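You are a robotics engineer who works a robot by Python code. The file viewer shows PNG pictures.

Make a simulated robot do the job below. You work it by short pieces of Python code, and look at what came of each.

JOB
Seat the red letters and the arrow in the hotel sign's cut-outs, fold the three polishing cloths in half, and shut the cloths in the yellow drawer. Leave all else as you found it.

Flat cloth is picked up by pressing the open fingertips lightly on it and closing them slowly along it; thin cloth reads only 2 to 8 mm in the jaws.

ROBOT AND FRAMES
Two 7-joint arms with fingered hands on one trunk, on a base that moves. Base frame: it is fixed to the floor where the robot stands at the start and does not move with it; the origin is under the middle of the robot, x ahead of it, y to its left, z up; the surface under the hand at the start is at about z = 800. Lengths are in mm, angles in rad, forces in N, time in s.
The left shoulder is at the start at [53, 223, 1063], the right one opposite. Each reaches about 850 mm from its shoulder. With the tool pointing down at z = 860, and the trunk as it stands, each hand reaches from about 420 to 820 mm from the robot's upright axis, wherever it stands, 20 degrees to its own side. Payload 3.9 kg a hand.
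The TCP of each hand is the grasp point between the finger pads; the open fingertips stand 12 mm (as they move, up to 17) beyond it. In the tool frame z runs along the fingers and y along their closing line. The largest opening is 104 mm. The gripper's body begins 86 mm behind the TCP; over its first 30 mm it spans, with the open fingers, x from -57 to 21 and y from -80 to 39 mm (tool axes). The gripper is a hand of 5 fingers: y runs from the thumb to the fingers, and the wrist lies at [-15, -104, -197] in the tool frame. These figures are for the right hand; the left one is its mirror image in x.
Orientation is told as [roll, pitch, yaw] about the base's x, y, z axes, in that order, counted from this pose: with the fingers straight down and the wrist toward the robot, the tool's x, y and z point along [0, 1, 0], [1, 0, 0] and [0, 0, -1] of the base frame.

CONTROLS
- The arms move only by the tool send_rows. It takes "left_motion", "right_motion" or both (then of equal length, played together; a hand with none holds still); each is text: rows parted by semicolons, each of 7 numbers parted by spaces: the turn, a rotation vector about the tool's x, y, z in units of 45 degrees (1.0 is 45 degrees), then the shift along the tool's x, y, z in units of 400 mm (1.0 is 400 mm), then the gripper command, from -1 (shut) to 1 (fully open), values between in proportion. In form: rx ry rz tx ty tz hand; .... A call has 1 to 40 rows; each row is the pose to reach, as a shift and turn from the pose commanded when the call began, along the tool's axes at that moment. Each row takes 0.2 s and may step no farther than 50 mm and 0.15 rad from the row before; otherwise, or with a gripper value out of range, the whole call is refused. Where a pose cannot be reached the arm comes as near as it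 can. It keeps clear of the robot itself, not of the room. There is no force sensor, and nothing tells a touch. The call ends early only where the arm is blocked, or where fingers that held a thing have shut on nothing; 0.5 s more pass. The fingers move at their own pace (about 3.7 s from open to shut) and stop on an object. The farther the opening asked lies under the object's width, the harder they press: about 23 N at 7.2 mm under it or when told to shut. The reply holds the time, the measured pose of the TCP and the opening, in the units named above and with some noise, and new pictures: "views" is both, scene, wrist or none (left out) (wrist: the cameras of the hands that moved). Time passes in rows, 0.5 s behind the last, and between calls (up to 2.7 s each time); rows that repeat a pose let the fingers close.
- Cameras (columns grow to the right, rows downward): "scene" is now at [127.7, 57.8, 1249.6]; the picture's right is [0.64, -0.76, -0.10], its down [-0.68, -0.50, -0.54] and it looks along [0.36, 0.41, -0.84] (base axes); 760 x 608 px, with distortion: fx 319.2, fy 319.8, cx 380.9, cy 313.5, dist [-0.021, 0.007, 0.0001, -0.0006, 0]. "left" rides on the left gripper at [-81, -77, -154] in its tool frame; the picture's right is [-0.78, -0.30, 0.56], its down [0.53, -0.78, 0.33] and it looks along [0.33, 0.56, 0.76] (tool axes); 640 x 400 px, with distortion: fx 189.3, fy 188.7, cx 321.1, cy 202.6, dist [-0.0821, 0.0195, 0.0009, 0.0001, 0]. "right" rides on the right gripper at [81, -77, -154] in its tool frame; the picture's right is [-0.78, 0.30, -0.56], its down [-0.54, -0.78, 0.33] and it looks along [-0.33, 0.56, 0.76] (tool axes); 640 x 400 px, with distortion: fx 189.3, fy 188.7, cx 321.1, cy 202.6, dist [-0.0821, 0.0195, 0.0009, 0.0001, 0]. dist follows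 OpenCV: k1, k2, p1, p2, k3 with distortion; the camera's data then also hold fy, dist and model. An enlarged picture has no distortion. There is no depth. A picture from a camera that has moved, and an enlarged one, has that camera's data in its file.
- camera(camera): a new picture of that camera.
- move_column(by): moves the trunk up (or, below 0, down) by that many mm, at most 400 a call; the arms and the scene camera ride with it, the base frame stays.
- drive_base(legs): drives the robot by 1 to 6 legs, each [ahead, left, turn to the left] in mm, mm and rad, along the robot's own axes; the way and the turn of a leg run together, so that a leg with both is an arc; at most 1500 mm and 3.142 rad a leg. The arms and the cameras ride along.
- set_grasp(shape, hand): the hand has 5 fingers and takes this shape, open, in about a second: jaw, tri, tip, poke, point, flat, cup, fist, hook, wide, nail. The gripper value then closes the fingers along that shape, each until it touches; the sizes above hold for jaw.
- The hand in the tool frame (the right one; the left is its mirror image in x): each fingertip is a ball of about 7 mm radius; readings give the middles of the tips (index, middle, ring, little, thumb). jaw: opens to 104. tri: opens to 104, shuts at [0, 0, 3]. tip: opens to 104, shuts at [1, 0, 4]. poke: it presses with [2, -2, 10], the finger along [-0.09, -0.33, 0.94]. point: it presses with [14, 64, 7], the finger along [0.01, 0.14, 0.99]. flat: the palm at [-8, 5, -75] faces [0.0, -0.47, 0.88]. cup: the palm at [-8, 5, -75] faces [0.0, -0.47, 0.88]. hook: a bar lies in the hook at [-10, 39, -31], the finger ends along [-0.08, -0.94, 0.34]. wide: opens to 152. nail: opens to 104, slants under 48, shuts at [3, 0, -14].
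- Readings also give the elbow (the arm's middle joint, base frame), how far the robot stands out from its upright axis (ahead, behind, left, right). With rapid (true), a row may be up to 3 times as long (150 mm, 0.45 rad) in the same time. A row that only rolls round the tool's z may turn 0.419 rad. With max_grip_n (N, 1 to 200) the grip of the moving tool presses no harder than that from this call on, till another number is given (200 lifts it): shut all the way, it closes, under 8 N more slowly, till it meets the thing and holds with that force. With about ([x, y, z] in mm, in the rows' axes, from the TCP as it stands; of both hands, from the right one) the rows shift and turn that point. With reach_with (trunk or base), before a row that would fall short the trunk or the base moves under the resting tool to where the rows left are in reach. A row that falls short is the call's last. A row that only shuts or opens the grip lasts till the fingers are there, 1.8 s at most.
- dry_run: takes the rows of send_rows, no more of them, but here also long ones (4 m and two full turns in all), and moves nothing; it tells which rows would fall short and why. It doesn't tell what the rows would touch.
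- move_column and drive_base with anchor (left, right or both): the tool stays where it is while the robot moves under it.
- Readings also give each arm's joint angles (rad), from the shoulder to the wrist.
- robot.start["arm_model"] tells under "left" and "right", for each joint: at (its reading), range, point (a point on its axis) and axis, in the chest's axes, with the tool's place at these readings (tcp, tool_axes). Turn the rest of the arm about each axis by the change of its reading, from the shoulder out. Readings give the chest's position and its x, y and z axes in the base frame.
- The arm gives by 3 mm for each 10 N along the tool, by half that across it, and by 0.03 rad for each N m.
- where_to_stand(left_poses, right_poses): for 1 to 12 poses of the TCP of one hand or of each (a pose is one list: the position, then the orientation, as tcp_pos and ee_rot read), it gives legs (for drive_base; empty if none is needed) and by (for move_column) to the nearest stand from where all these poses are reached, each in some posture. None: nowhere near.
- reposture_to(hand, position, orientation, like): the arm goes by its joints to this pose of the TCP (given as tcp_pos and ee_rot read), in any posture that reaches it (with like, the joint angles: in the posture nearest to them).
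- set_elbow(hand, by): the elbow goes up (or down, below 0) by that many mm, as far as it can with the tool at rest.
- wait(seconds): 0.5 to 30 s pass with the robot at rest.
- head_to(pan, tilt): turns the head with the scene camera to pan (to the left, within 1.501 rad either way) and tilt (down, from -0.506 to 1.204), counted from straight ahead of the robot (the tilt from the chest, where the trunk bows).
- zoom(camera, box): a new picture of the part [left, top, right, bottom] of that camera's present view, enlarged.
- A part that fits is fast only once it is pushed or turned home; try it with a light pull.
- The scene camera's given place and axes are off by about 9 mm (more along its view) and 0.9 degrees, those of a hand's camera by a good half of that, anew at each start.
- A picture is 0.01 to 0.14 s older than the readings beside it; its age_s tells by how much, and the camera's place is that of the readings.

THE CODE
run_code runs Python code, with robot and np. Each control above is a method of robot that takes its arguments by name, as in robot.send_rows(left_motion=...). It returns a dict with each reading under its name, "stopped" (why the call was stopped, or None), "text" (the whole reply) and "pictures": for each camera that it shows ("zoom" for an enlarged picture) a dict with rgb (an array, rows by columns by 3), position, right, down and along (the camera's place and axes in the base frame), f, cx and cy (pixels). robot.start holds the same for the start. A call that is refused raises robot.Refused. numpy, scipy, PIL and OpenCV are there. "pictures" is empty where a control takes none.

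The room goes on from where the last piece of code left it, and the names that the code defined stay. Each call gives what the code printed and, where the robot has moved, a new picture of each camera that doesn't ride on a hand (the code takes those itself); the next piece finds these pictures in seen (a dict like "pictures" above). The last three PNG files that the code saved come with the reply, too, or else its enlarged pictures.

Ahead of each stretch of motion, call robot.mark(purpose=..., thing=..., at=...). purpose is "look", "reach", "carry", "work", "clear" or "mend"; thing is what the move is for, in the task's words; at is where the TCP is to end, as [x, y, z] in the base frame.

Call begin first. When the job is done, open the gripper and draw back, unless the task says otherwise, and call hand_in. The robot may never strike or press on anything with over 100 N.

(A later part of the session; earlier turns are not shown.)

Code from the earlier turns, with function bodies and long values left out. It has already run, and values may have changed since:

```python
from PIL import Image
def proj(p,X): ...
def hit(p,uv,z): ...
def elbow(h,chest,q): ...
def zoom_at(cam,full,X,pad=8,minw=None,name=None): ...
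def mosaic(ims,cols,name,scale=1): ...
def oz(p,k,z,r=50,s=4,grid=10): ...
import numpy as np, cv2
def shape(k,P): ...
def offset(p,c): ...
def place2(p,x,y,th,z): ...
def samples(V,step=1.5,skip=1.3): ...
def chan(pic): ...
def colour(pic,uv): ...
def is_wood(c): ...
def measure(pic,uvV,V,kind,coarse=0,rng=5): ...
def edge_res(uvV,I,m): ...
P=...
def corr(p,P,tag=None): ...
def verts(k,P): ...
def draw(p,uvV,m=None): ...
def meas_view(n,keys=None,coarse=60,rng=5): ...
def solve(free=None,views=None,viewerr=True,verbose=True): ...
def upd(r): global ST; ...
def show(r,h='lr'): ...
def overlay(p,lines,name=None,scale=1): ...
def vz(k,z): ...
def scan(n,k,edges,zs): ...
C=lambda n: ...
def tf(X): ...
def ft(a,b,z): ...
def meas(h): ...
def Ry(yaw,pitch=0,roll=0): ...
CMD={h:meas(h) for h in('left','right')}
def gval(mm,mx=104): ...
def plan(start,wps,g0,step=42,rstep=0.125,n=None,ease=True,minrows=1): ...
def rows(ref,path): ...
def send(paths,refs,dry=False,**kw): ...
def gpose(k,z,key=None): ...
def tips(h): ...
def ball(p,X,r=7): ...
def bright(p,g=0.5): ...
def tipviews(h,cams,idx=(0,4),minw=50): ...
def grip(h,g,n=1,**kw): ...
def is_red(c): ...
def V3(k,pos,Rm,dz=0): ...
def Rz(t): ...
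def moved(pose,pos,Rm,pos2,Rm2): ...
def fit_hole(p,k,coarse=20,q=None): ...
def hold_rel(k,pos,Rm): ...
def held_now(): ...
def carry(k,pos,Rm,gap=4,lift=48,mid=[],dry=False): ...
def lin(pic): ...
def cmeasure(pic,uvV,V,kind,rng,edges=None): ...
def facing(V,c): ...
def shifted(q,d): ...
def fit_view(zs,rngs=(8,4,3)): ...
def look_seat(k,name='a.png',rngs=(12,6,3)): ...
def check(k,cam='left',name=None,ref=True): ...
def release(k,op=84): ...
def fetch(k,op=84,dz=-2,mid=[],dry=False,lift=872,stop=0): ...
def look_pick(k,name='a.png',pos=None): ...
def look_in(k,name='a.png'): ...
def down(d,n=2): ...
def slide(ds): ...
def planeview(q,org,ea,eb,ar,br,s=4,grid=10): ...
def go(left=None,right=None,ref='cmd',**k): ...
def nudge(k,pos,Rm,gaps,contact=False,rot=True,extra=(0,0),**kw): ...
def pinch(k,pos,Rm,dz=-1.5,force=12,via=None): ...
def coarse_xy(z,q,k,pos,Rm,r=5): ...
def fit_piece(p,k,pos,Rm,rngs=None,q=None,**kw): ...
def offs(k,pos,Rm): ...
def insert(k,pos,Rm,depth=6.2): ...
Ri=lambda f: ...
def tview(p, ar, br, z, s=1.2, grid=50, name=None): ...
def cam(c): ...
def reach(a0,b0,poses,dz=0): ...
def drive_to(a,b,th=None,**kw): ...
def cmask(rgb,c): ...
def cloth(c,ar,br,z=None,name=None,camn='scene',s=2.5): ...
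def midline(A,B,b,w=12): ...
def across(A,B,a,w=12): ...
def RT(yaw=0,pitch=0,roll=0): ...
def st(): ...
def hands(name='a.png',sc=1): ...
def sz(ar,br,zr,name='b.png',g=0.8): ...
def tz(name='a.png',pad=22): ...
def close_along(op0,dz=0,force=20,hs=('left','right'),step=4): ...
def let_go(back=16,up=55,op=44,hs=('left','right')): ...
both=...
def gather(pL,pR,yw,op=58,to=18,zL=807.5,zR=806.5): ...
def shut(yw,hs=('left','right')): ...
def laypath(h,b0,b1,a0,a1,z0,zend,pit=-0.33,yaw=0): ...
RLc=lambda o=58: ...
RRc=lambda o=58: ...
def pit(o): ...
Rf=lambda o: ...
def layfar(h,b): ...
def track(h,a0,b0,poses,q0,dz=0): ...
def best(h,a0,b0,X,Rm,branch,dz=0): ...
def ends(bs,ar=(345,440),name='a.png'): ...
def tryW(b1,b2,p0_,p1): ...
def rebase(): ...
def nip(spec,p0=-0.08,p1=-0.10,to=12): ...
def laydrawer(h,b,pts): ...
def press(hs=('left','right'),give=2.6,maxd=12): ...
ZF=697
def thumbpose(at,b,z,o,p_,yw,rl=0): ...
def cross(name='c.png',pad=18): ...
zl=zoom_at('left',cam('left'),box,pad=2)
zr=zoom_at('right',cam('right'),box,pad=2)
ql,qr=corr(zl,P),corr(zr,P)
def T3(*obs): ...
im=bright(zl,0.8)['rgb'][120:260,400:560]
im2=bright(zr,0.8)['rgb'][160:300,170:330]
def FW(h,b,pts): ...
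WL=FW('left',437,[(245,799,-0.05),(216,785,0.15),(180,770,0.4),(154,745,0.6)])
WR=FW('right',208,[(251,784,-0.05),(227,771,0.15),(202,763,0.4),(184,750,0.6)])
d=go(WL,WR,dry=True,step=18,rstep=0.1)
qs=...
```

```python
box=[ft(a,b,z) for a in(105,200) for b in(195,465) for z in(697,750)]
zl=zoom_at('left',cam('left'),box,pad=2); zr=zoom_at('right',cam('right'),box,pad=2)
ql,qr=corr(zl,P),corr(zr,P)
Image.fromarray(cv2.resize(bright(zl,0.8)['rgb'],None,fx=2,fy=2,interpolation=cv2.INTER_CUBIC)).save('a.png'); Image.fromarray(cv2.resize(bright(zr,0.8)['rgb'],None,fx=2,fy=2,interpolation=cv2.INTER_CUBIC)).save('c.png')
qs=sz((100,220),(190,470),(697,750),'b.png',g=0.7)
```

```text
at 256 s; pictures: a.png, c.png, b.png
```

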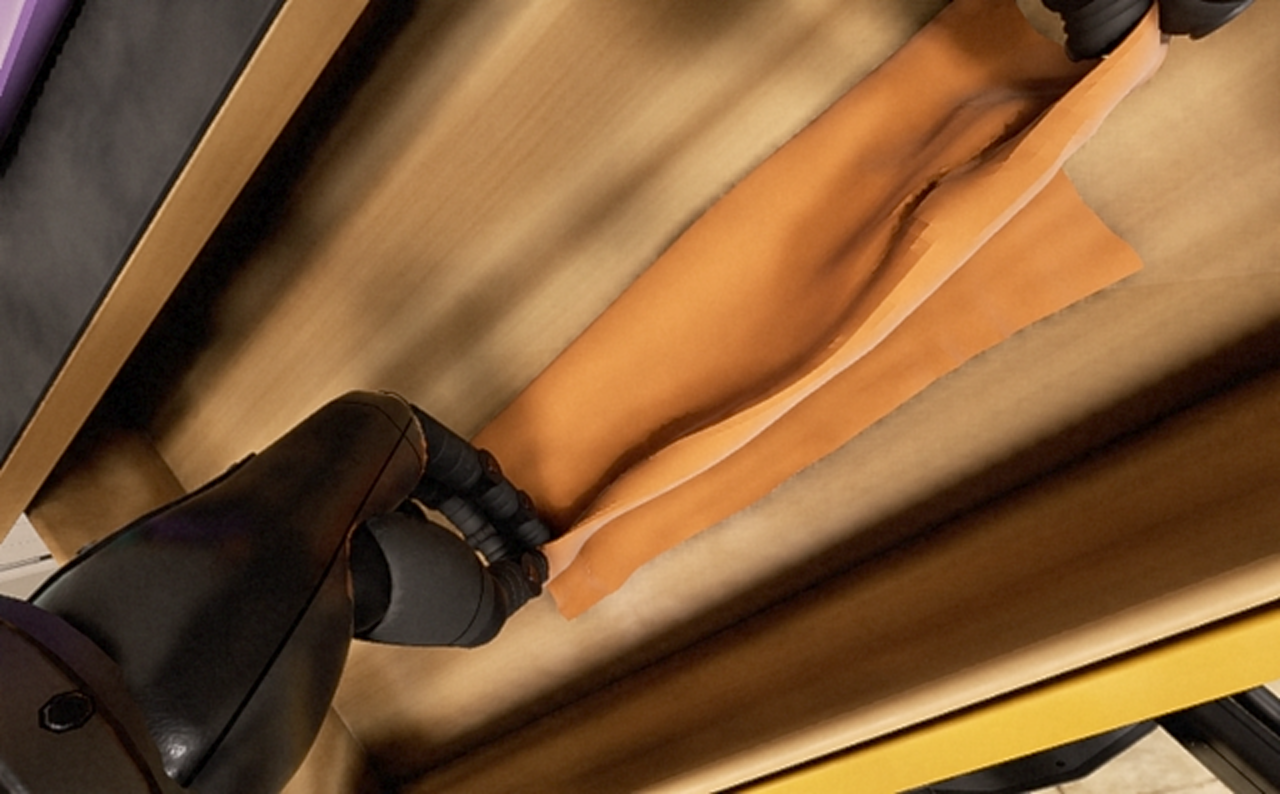

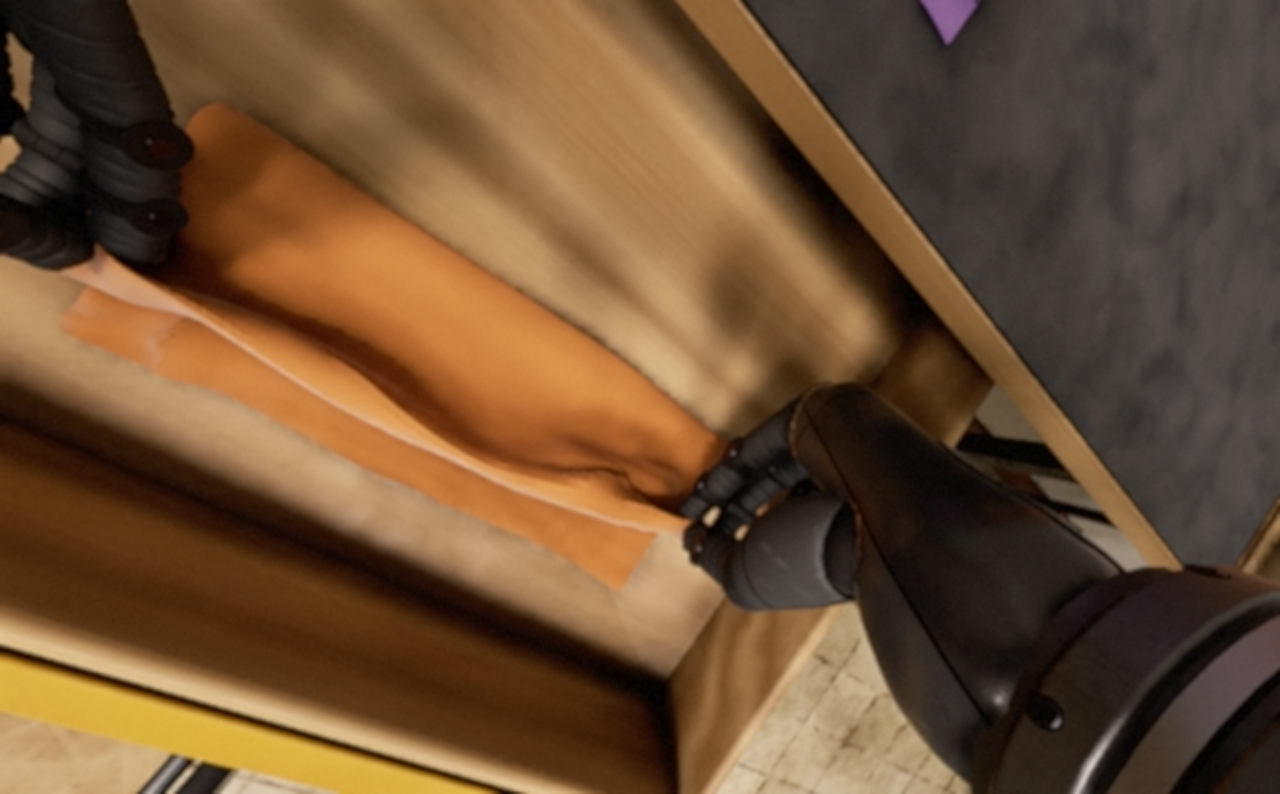

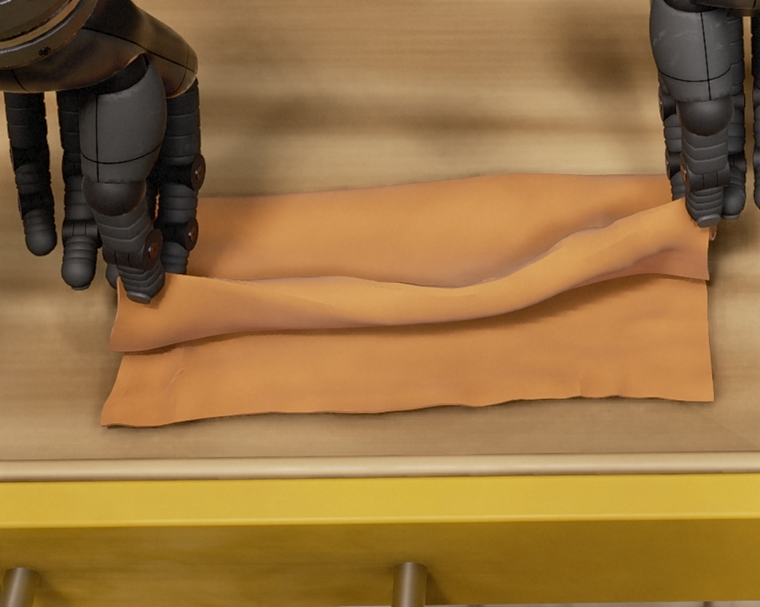

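```python
robot.mark(purpose='mend',thing='orange polishing cloth',at=ft(184,437,742).round().tolist())
WL=FW('left',437,[(178,772,0.4),(214,791,0.15),(246,796,-0.02),(265,779,-0.08),(238,767,-0.08),(208,756,-0.06),(184,742,-0.04)])
WR=FW('right',208,[(202,765,0.4),(226,777,0.15),(252,781,-0.02),(271,765,-0.08),(245,756,-0.08),(222,750,-0.06),(202,742,-0.04)])
d=go(WL,WR,dry=True,step=20,rstep=0.12)
if 'every row' in d['text']:
    go(WL,WR,step=20,rstep=0.12); st(); both((70,300),(160,490),'a.png',z=ZF+2); qs=sz((100,260),(190,470),(697,750),'b.png',g=0.7)
```

```text
every row is in reach
left fingertips at the last pose, as now bent (base frame): [[157.0, 444.0, 738.0], [153.0, 462.0, 739.0], [149.0, 479.0, 741.0], [148.0, 493.0, 754.0], [144.0, 449.0, 741.0]]
right fingertips at the last pose, as now bent (base frame): [[191.0, 232.0, 737.0], [187.0, 214.0, 740.0], [186.0, 198.0, 741.0], [189.0, 182.0, 754.0], [180.0, 225.0, 741.0]]
stopped: None t 258.7 base [-313.2, 213.4, 0.073] chest [-298.0, 215.1, 1067.7]
left [145.8, 450.5, 742.0] [-0.009, -0.042, 0.059] open 2.2 q [0.922, 0.946, -1.079, 2.159, 0.492, -1.316, 1.122] elb [-146.0, 705.0, 921.0]
right [182.5, 224.5, 742.0] [0.002, -0.035, 0.11] open 0.0 q [1.597, 0.41, -1.841, 1.916, -2.498, 1.335, -1.445] elb [69.0, -95.0, 1019.0]
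left ab z [183.3 436.6 742. ] cmd [184. 437. 742.] open 2.2 tips [[-7.5, 9.8, 4.0], [11.1, 7.4, 2.7], [-1.5, -2.2, 0.9]]
right ab z [200.8 208.3 742. ] cmd [202. 208. 742.] open 0.0 tips [[5.6, 7.8, 5.1], [-11.1, 3.4, 2.3], [0.4, -4.7, 0.4]]
at 259 s; pictures: scene, a.png, b.png
```

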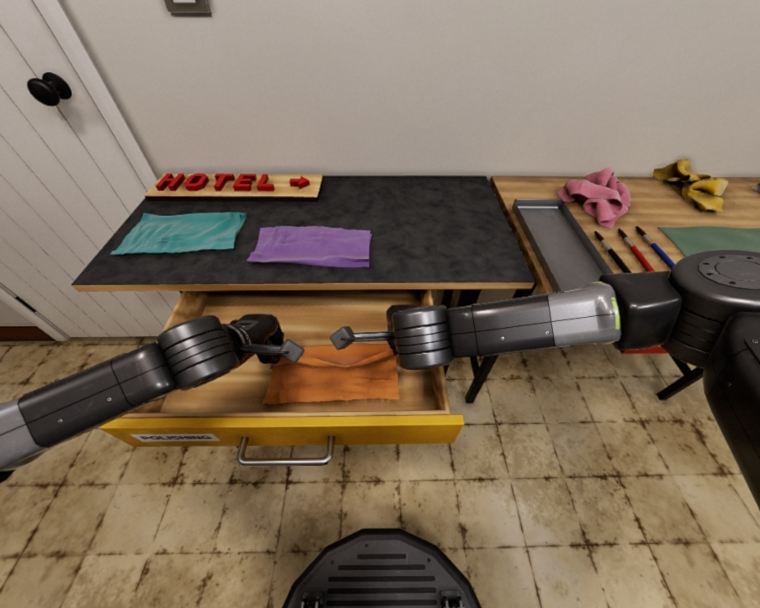

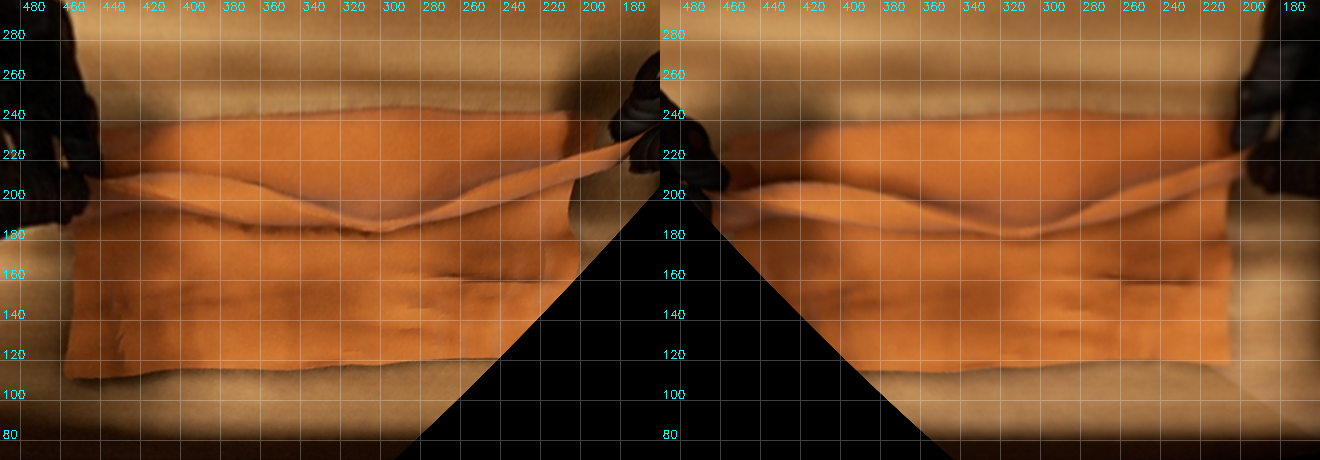

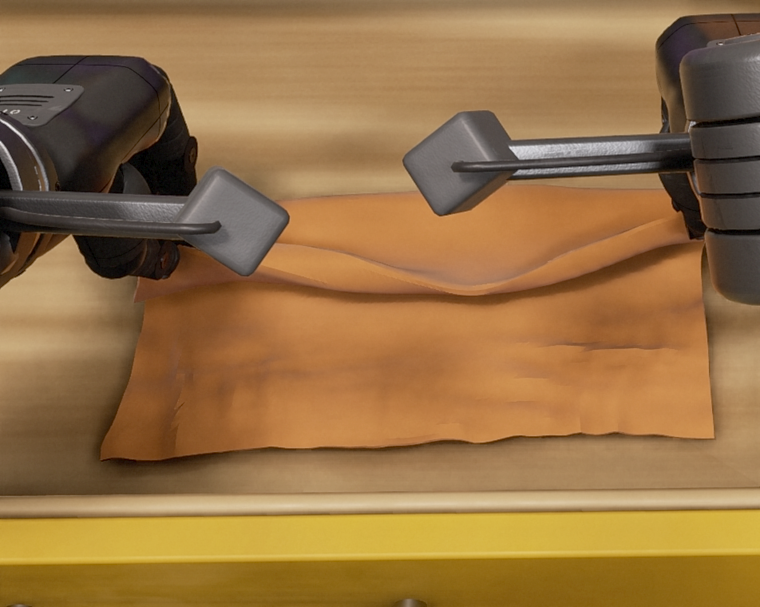

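```python
robot.mark(purpose='reach',thing='orange polishing cloth',at=ft(226,440,722).round().tolist())
def seq(h,pts):
    s=-1 if h=='left' else 1
    return [(ft(a,b,z),RT(s*0.03,p_),(-1 if o is None else gval(o))) for a,b,z,p_,o in pts]
paths={'left':seq('left',[(175,437,732,-0.05,None),(167,437,722,-0.06,None),(167,437,722,-0.06,16),(167,437,727,-0.06,30),(170,438,742,-0.04,30),(190,439,752,-0.02,30),(214,440,746,0.0,30),(225,440,731,0.01,30)]),
       'right':seq('right',[(192,208,732,-0.05,None),(183,208,722,-0.06,None),(183,208,722,-0.06,16),(183,208,727,-0.06,30),(185,211,742,-0.04,30),(202,217,752,-0.02,30),(222,221,746,0.0,30),(231,222,731,0.01,30)])}
d=send(paths,dict(CMD),dry=True)
if 'every row' in d['text']:
    send(paths,dict(CMD),max_grip_n=12); st(); both((90,290),(170,490),'a.png',z=ZF+3); tz('b.png',pad=40); cross('c.png',pad=45)
```

```text
every row is in reach
left fingertips at the last pose, as now bent (base frame): [[197.0, 451.0, 727.0], [193.0, 468.0, 728.0], [189.0, 485.0, 730.0], [189.0, 499.0, 743.0], [185.0, 456.0, 730.0]]
right fingertips at the last pose, as now bent (base frame): [[218.0, 248.0, 726.0], [215.0, 231.0, 729.0], [214.0, 214.0, 730.0], [218.0, 199.0, 743.0], [207.0, 241.0, 730.0]]
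stopped: None t 261.6 base [-313.2, 213.4, 0.073] chest [-298.1, 215.2, 1068.3]
left [186.8, 457.2, 731.0] [-0.007, 0.009, 0.059] open 31.1 q [0.988, 0.869, -1.087, 1.965, 0.585, -1.272, 1.018] elb [-122.0, 690.0, 919.0]
right [210.6, 240.9, 730.9] [-0.003, 0.012, 0.112] open 30.8 q [1.585, 0.344, -1.824, 1.744, -2.419, 1.258, -1.541] elb [73.0, -75.0, 1015.0]
left ab z [224.7 439.8 731. ] cmd [225. 440. 731.] open 31.1 tips [[-6.4, 21.8, 4.0], [11.3, 22.0, 4.5], [-0.5, -22.6, 2.9]]
right ab z [230.2 222.3 730.9] cmd [231. 222. 731.] open 30.8 tips [[5.7, 21.7, 4.2], [-10.8, 22.9, 3.9], [-0.3, -22.4, 3.3]]
at 262 s; pictures: scene, a.png, b.png, c.png
```

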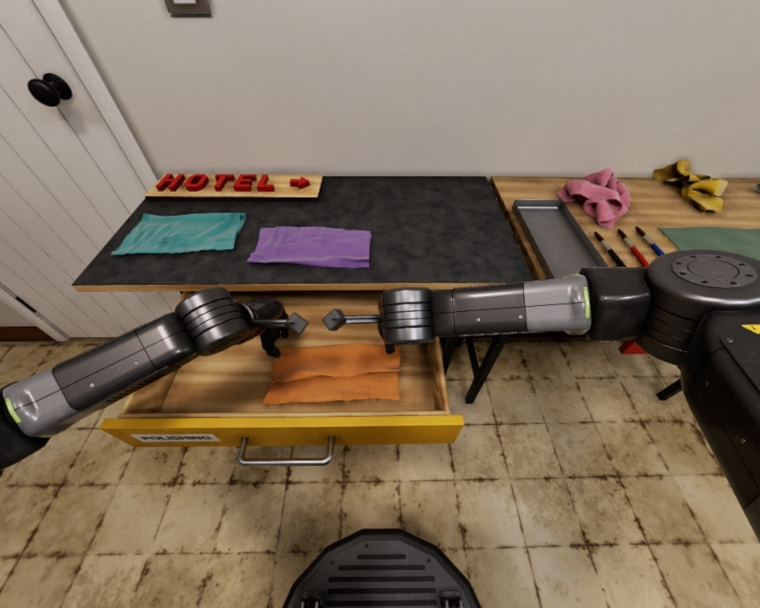

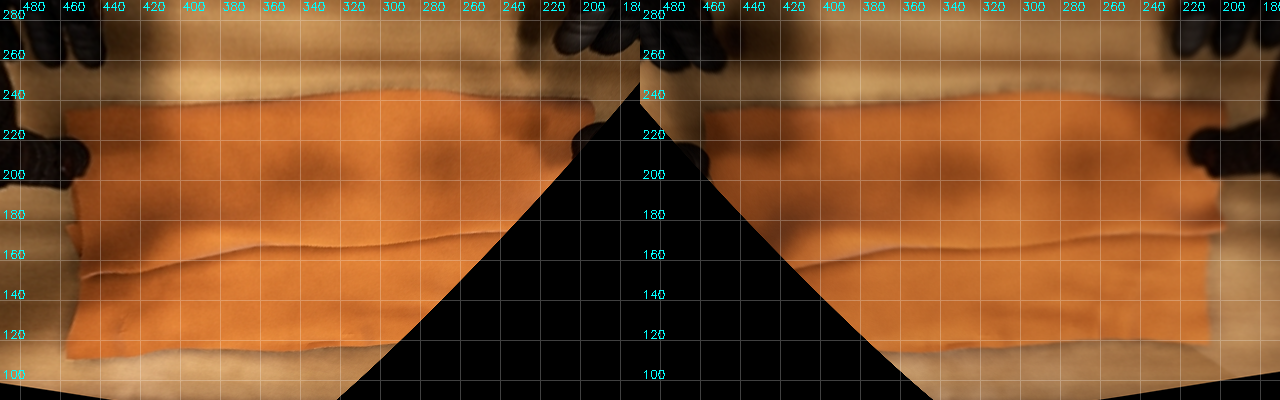

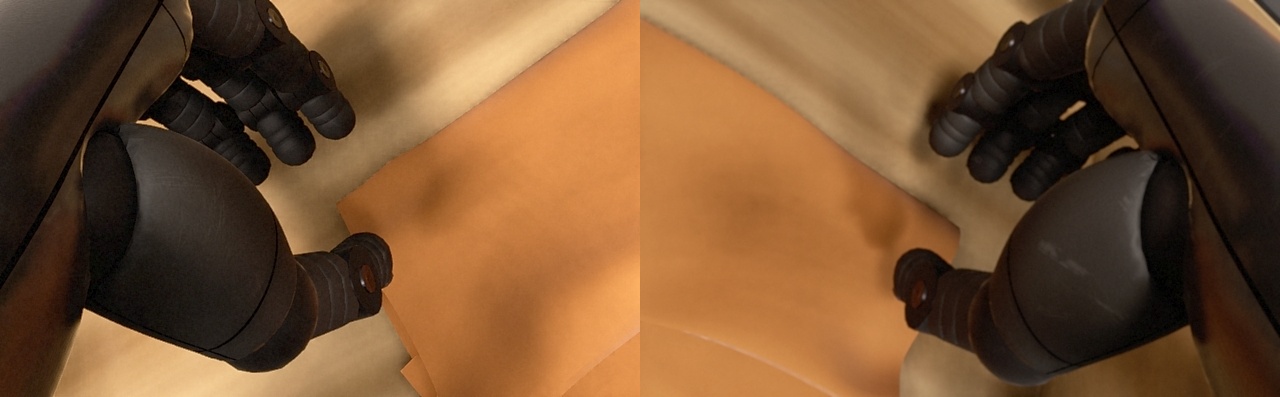

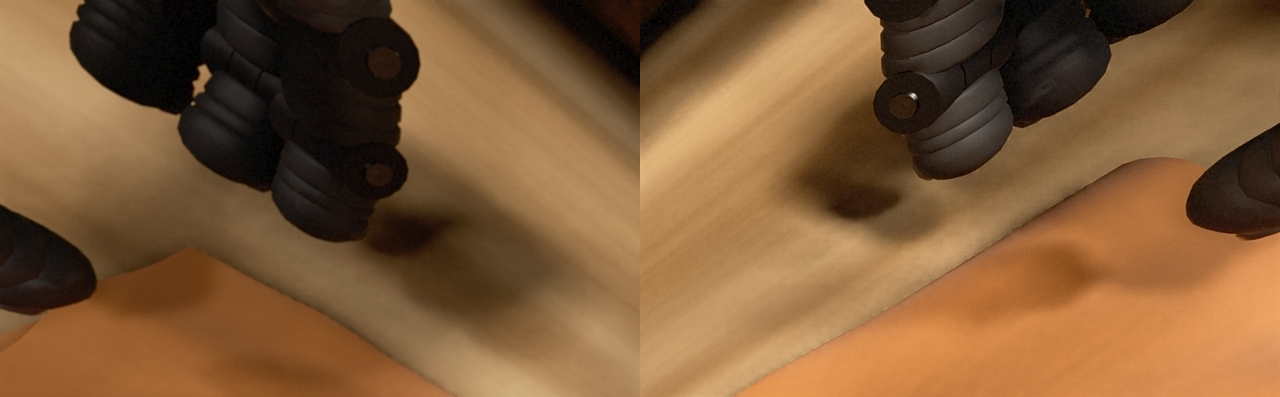

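```python
robot.mark(purpose='reach',thing='orange polishing cloth',at=ft(223,440,707).round().tolist())
paths={}
for h,a,b,z in(('left',223.5,439,705.5),('right',230,222,704.8)):
    paths[h]=seq(h,[(a,b,z+14,0.01,30),(a,b,z+7,0.01,30),(a,b,z+3,0.01,30),(a,b,z,0.01,30),(a,b,z,0.005,26),(a,b,z-0.3,-0.005,22),(a,b,z-0.8,-0.02,18)])
send(paths,dict(CMD),max_grip_n=12); st(); tz('b.png',pad=30); cross('c.png',pad=25)
```

```text
stopped: None t 263.4 base [-313.3, 213.4, 0.073] chest [-299.5, 214.9, 1068.3]
left [185.4, 455.3, 707.8] [-0.011, -0.019, 0.058] open 21.3 q [0.93, 0.862, -1.1, 1.946, 0.501, -1.208, 1.045] elb [-130.0, 688.0, 908.0]
right [208.9, 241.2, 705.7] [-0.002, -0.014, 0.108] open 20.4 q [1.534, 0.333, -1.855, 1.723, -2.506, 1.237, -1.496] elb [71.0, -71.0, 998.0]
left ab z [223.2 438.  707.8] cmd [223.5 439.  704.7] open 21.3 tips [[-6.4, 13.6, 2.4], [11.3, 17.6, 4.2], [-0.4, -14.7, 1.6]]
right ab z [228.5 222.7 705.7] cmd [230. 222. 704.] open 20.4 tips [[5.7, 11.7, 1.2], [-11.5, 14.5, 2.7], [0.7, -8.2, 0.4]]
at 264 s; pictures: scene, b.png, c.png
```

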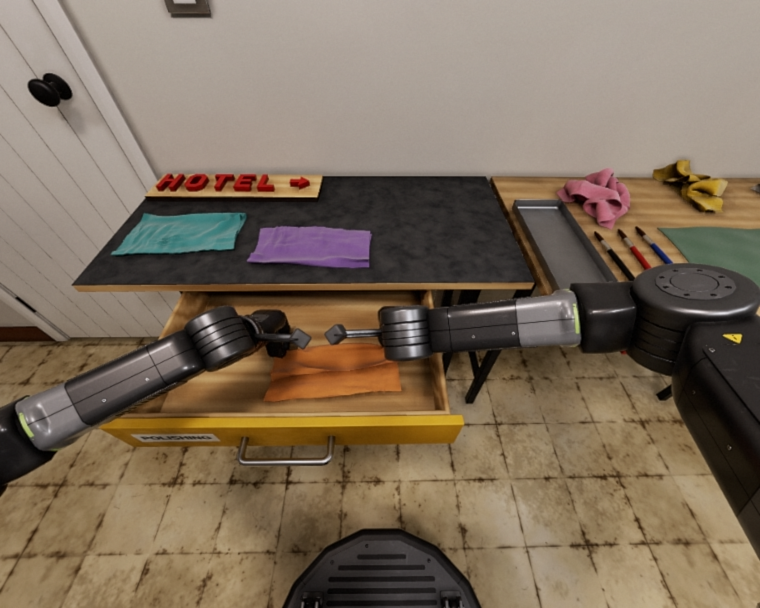

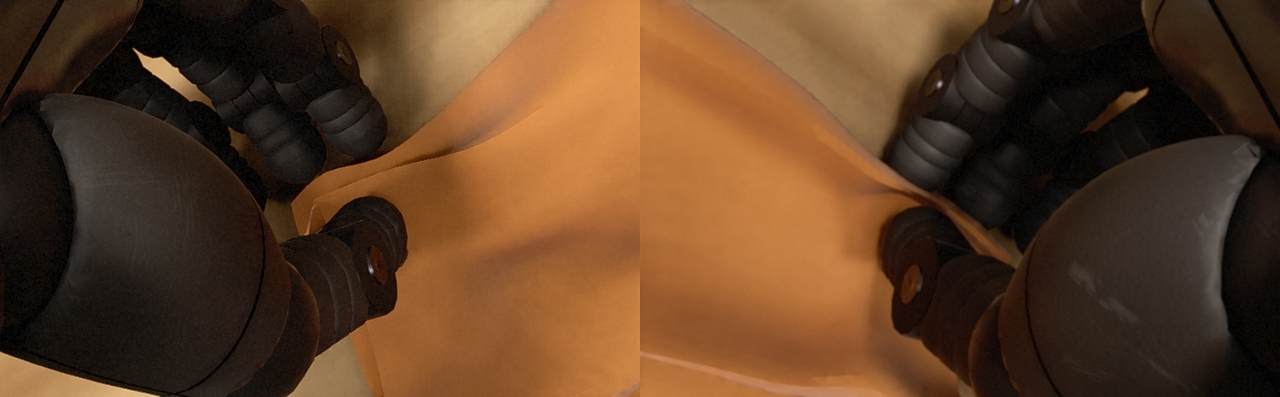

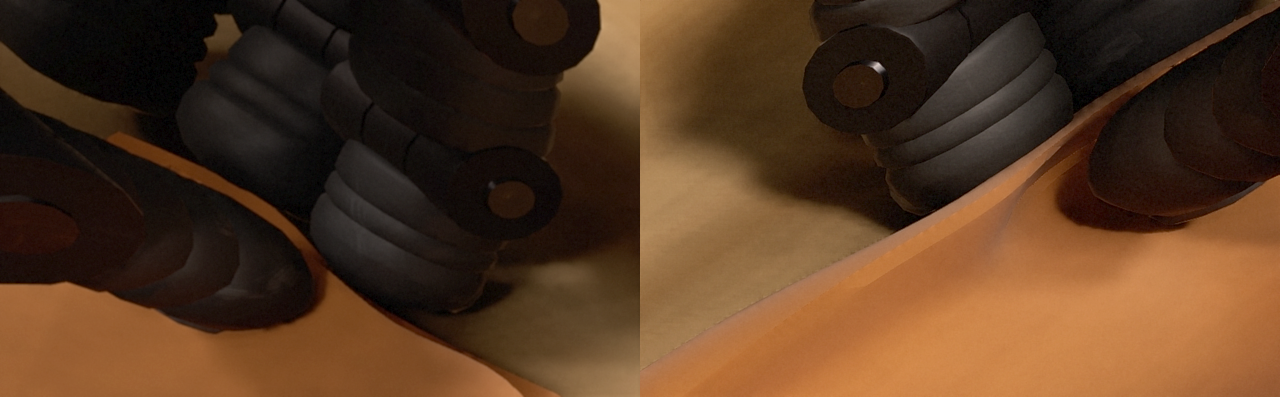

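```python
paths={'left':seq('left',[(223.5,439,704.7,-0.05,None)]),'right':seq('right',[(230,222,704.7,-0.04,None)])}
r=send(paths,dict(CMD),max_grip_n=12); st(); tz('b.png',pad=30); cross('c.png',pad=25); both((90,290),(170,490),'a.png',z=ZF+3)
```

```text
stopped: None t 264.6 base [-313.2, 213.4, 0.073] chest [-298.4, 215.1, 1068.3]
left [185.6, 455.3, 706.3] [-0.003, -0.049, 0.058] open 10.4 q [0.913, 0.866, -1.103, 1.963, 0.45, -1.201, 1.066] elb [-133.0, 689.0, 906.0]
right [209.8, 241.6, 706.3] [0.0, -0.038, 0.11] open 10.4 q [1.532, 0.335, -1.861, 1.737, -2.539, 1.244, -1.475] elb [71.0, -72.0, 998.0]
left ab z [223.4 438.  706.3] cmd [223.5 439.  704.7] open 10.4 tips [[-6.2, 8.8, 2.7], [11.0, 10.5, 2.1], [-1.4, -5.0, 0.0]]
right ab z [229.4 223.  706.3] cmd [230.  222.  704.7] open 10.4 tips [[5.3, 9.5, 3.2], [-11.0, 8.8, 3.1], [-0.6, -4.4, -0.3]]
at 265 s; pictures: scene, b.png, c.png, a.png
```

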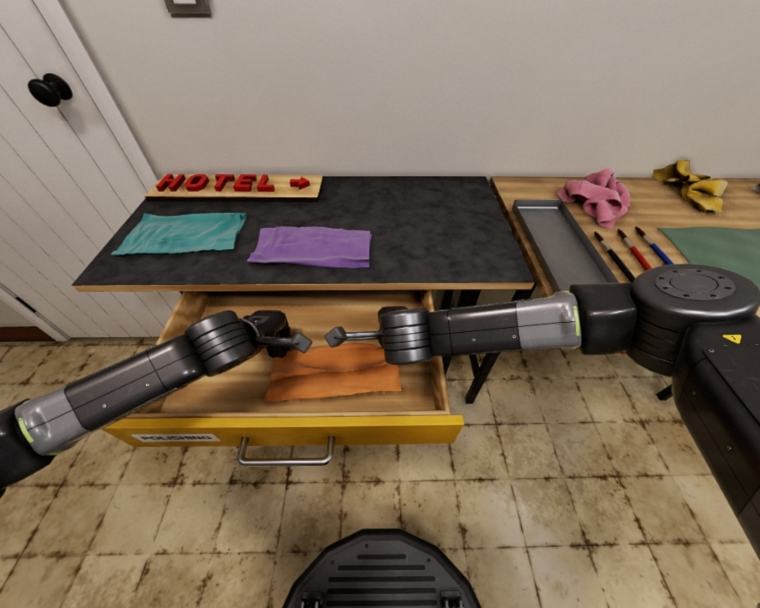

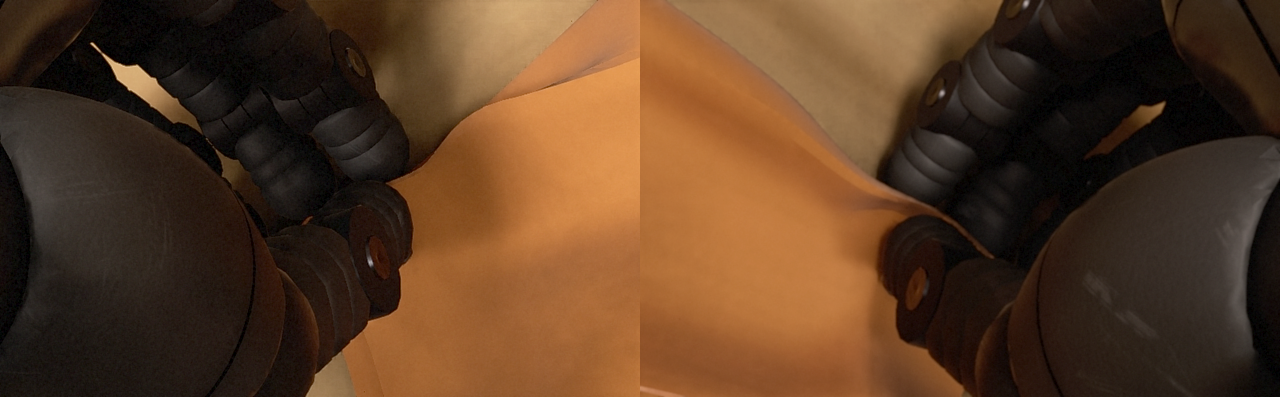

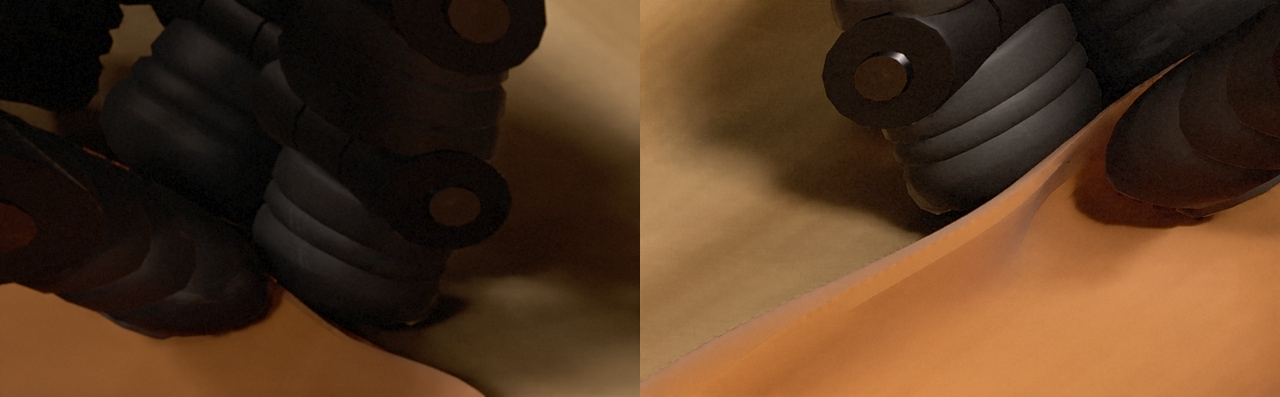

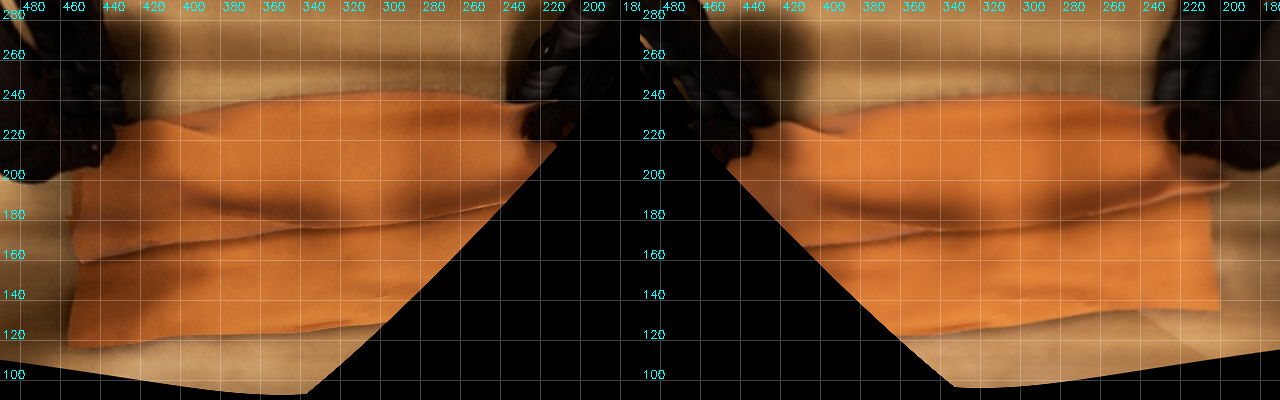

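```python
robot.mark(purpose='work',thing='orange polishing cloth',at=ft(270,439,860).round().tolist())
WL=FW('left',439,[(224,725,-0.05),(238,790,-0.04),(270,860,-0.03)])
WR=FW('right',221,[(230,725,-0.04),(241,790,-0.04),(270,860,-0.03)])
d=go(WL,WR,dry=True,step=26)
if 'every row' in d['text']:
    go(WL,WR,step=26); st()
    box=[ft(a,b,z) for a in(225,310) for b in(195,465) for z in(715,860)]
    zl=zoom_at('left',cam('left'),box,pad=2); zr=zoom_at('right',cam('right'),box,pad=2); ql,qr=corr(zl,P),corr(zr,P)
    mosaic([bright(zl,0.8)['rgb'],bright(zr,0.8)['rgb']],2,'a.png'); qs=sz((225,310),(190,470),(705,860),'b.png',g=0.7)
```

```text
every row is in reach
left fingertips at the last pose, as now bent (base frame): [[241.0, 455.0, 857.0], [242.0, 472.0, 857.0], [237.0, 489.0, 859.0], [238.0, 503.0, 872.0], [227.0, 459.0, 860.0]]
right fingertips at the last pose, as now bent (base frame): [[260.0, 250.0, 857.0], [260.0, 233.0, 857.0], [260.0, 217.0, 859.0], [263.0, 201.0, 872.0], [245.0, 243.0, 860.0]]
STOPPED stopped in row 5 (left hand): the held thing left the tool; the commanded pose is now the measured one
stopped: stopped in row 5 (left hand): the held thing left the tool; the commanded pose is now the measured one t 266.0 base [-313.2, 213.4, 0.073] chest [-297.5, 215.2, 1067.6]
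left [204.8, 457.5, 805.0] [-0.004, -0.037, 0.059] open 0.0 q [1.119, 0.864, -1.021, 2.005, 0.686, -1.389, 0.976] elb [-103.0, 691.0, 943.0]
right [225.7, 241.5, 805.0] [-0.002, -0.035, 0.108] open 7.6 q [1.709, 0.37, -1.749, 1.794, -2.323, 1.326, -1.593] elb [75.0, -82.0, 1054.0]
left ab z [242.7 438.6 805. ] cmd [270. 439. 860.] open 0.0 tips [[-5.0, 4.7, 4.0], [10.6, 3.1, 2.9], [0.9, -3.0, 1.5]]
right ab z [245.3 221.6 805. ] cmd [270. 221. 860.] open 7.6 tips [[5.1, 9.7, 2.7], [-10.6, 7.8, 2.8], [0.1, -4.0, 0.7]]
at 266 s; pictures: scene, a.png, b.png
```

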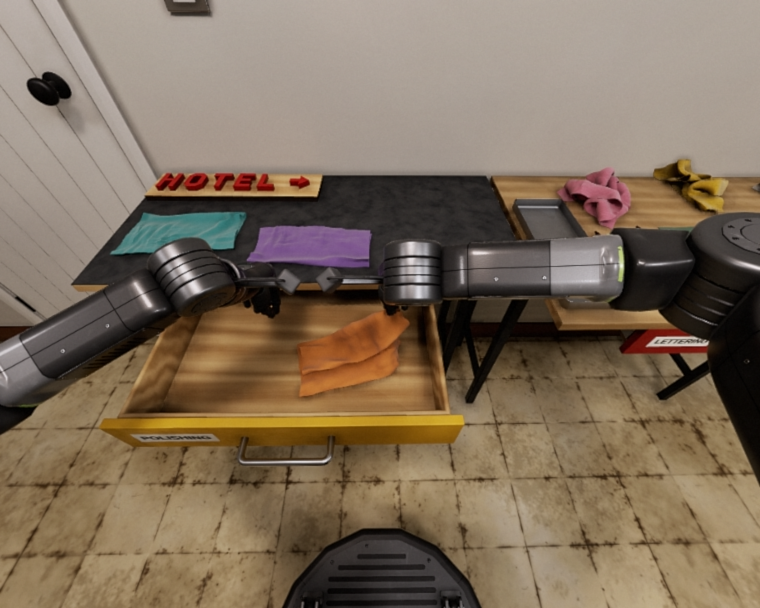

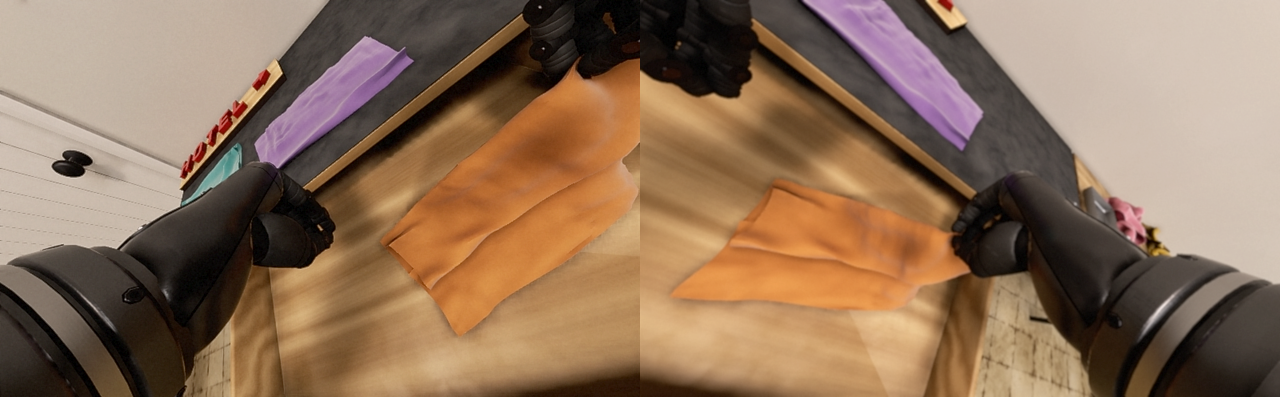

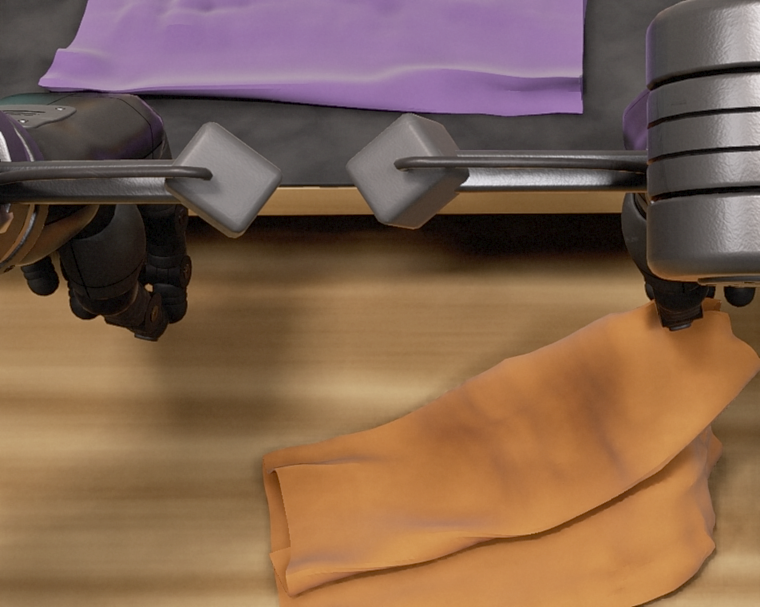

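```python
for h in CMD: CMD[h]=(meas(h)[0],RT(-0.03 if h=='left' else 0.03,-0.04))
box=[ft(a,b,z) for a in(120,250) for b in(290,400) for z in(697,715)]
zl=zoom_at('left',cam('left'),box,pad=2); zr=zoom_at('right',cam('right'),box,pad=2); ql,qr=corr(zl,P),corr(zr,P)
qs=corr(zoom_at('scene',cam('scene'),box,pad=2),P)
mosaic([bright(zl,0.8)['rgb'],bright(zr,0.8)['rgb']],2,'a.png'); Image.fromarray(qs['rgb']).save('b.png')
mosaic([tview(q,(110,260),(280,400),ZF+3,3.6,10) for q in(ql,qr,qs)],3,'c.png')
```

```text
at 266 s; pictures: a.png, b.png, c.png
```

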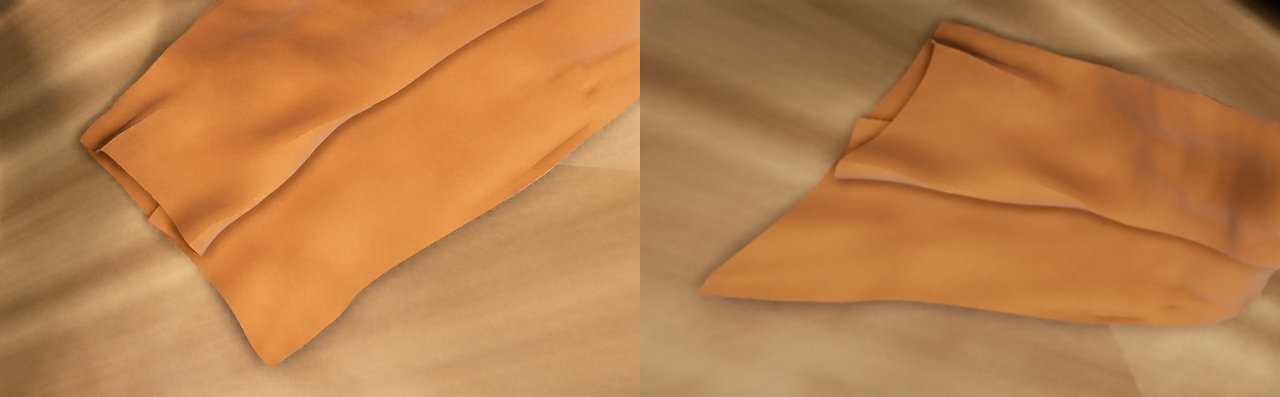

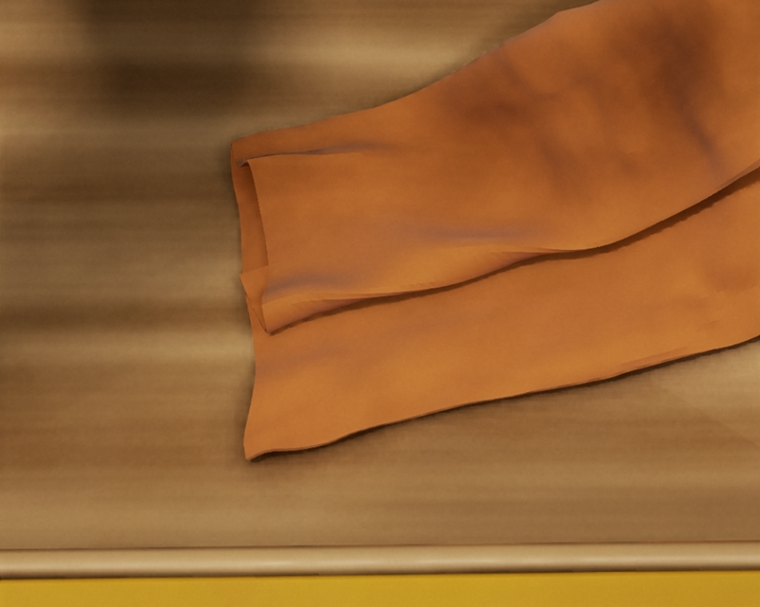

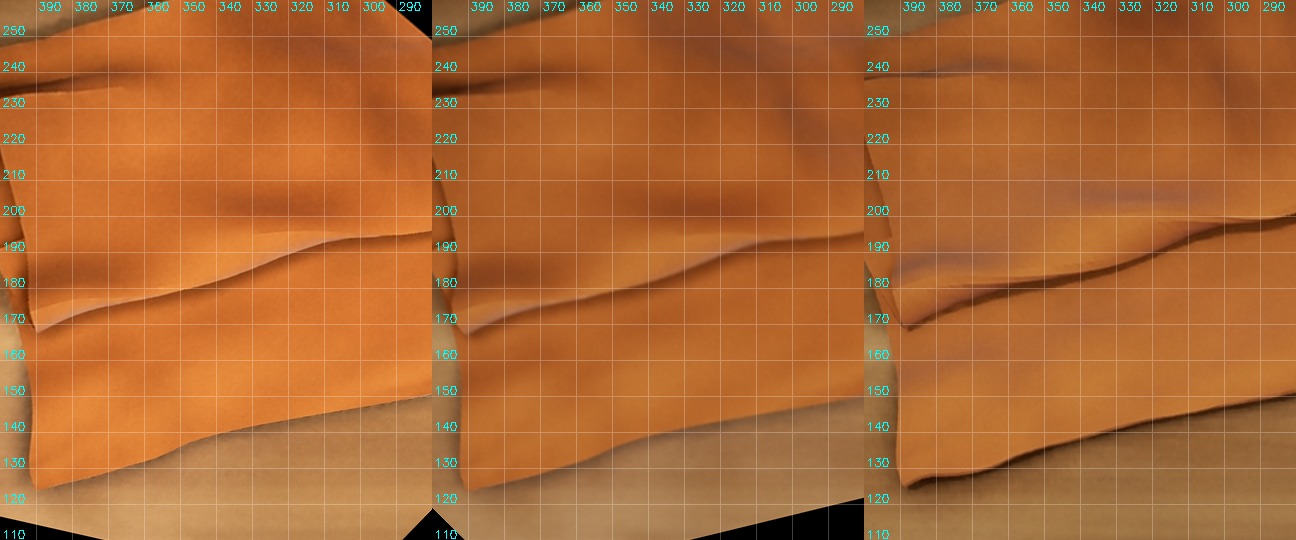

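```python
robot.mark(purpose='mend',thing='orange polishing cloth',at=ft(229,387,707).round().tolist())
yw=0.06
WL=[(ft(234,402,765),RT(0.02,-0.03),gval(30)),(ft(229.5,387,728),RT(yw,-0.02),gval(42)),(ft(229.5,387,717),RT(yw,-0.02),gval(42))]
d=go(WL,None,dry=True,step=18)
if 'every row' in d['text']:
    go(WL,None,step=18); st(); print([tf(x).round(1).tolist() for x in tips('left')])
    zl=zoom_at('left',cam('left'),tips('left')[[0,1,4]],pad=35); zr=zoom_at('right',cam('right'),tips('left')[[0,1,4]],pad=20)
    mosaic([bright(zl,0.7)['rgb'],bright(zr,0.7)['rgb']],2,'a.png'); mosaic([tview(corr(q,P),(180,280),(340,430),ZF+2,5,10) for q in(zl,zr)],2,'b.png')
```

```text
every row is in reach
left fingertips at the last pose, as now bent (base frame): [[203.0, 400.0, 713.0], [197.0, 416.0, 714.0], [196.0, 433.0, 717.0], [195.0, 447.0, 729.0], [193.0, 405.0, 715.0]]
stopped: None t 267.9 base [-313.2, 213.4, 0.073] chest [-297.4, 215.0, 1067.6]
left [195.7, 404.5, 716.8] [-0.002, -0.017, 0.145] open 40.6 q [0.979, 0.689, -1.126, 1.929, 0.419, -1.408, 1.164] elb [-92.0, 648.0, 889.0]
left ab z [229.1 386.5 716.8] cmd [229.5 387.  717. ] open 40.6 tips [[-5.7, 28.4, 4.3], [10.8, 27.8, 4.0], [0.5, -29.8, 3.4]]
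right ab z [245.1 221.2 805. ] cmd [245.3 221.6 805. ] open 7.6 tips [[5.1, 9.7, 2.7], [-10.6, 7.8, 2.8], [0.1, -4.0, 0.7]]
[[257.9, 382.6, 713.0], [256.3, 399.0, 713.3], [256.7, 415.0, 717.0], [257.1, 430.3, 728.9], [199.4, 385.2, 712.9]]
at 268 s; pictures: scene, a.png, b.png
```

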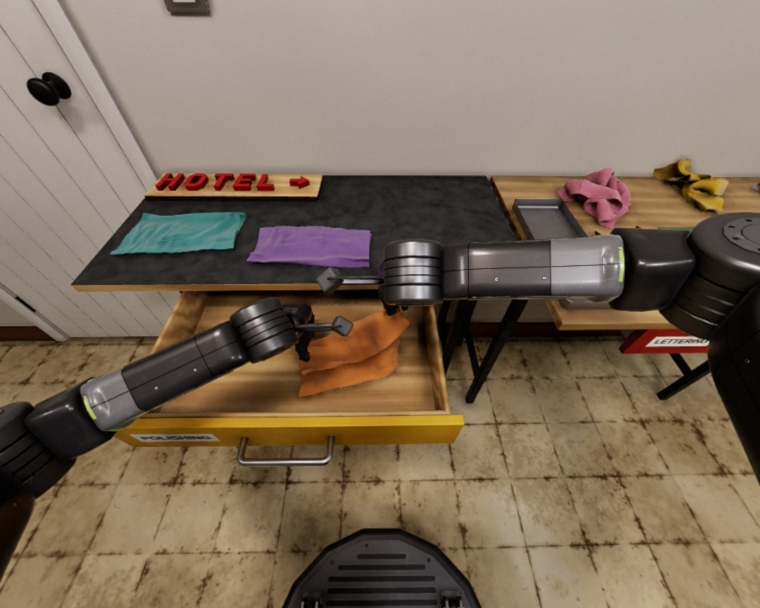

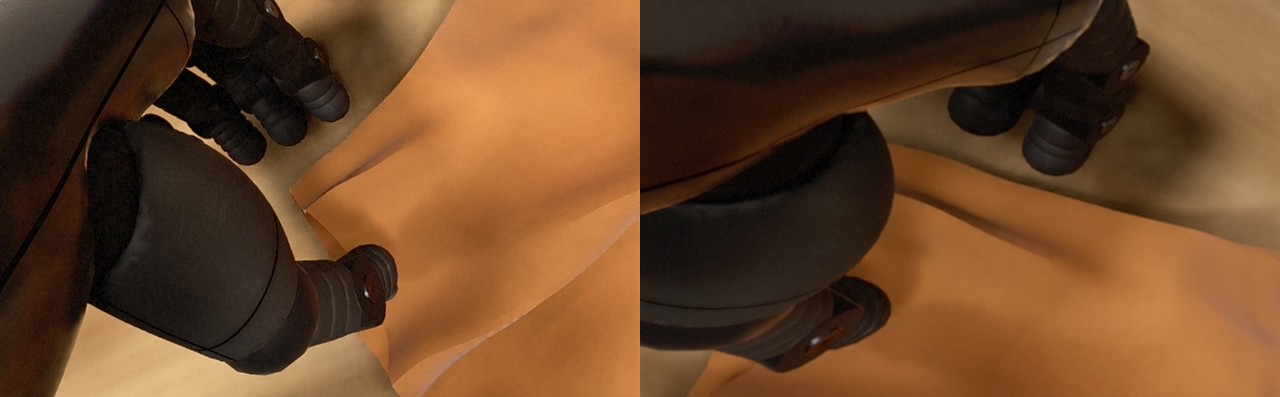

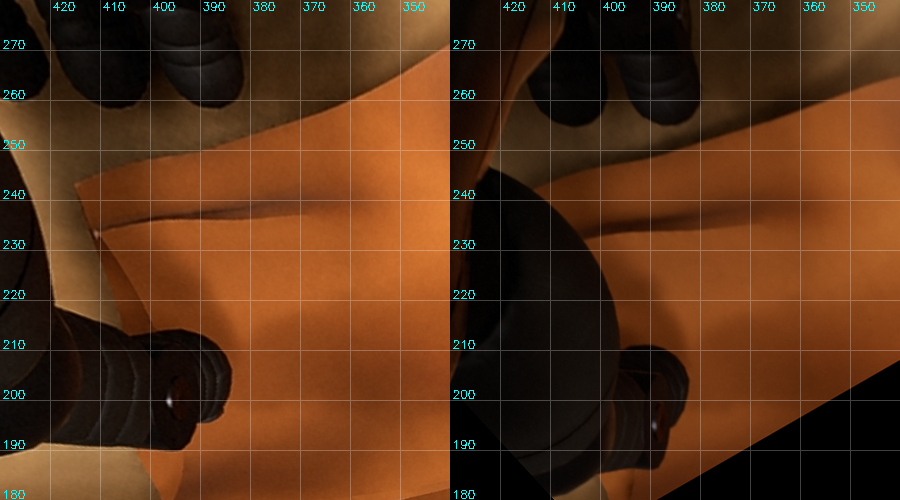

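```python
def one(pts,yw): return [(ft(a,b,z),RT(yw,p_),(-1 if o is None else gval(o))) for a,b,z,p_,o in pts]
a,b=231.5,388.5
paths={'left':one([(a,b,713,-0.02,42),(a,b,709,-0.02,42),(a,b,706,-0.02,42)]+[(a,b,706,-0.022,38),(a,b,706,-0.025,34),(a,b,705.7,-0.03,30),(a,b,705.3,-0.04,26),(a,b,704.6,-0.06,22)],0.08)}
send(paths,dict(CMD),max_grip_n=12); st()
zl=zoom_at('left',cam('left'),tips('left')[[0,1,4]],pad=30); zr=zoom_at('right',cam('right'),tips('left')[[0,1,4]],pad=20)
mosaic([bright(zl,0.7)['rgb'],bright(zr,0.7)['rgb']],2,'a.png')
```

```text
stopped: None t 270.0 base [-313.2, 213.4, 0.073] chest [-297.6, 214.8, 1067.3]
left [197.6, 405.9, 705.8] [-0.002, -0.054, 0.169] open 19.9 q [0.962, 0.691, -1.157, 1.922, 0.349, -1.382, 1.216] elb [-95.0, 648.0, 886.0]
left ab z [231.2 387.8 705.8] cmd [231.5 388.5 704.6] open 19.9 tips [[-5.6, 11.8, 2.3], [11.1, 15.8, 3.3], [-0.6, -7.0, -0.1]]
right ab z [245.  221.1 805. ] cmd [245.3 221.6 805. ] open 7.6 tips [[5.1, 9.7, 2.7], [-10.6, 7.8, 2.8], [0.1, -4.0, 0.7]]
at 270 s; pictures: scene, a.png
```

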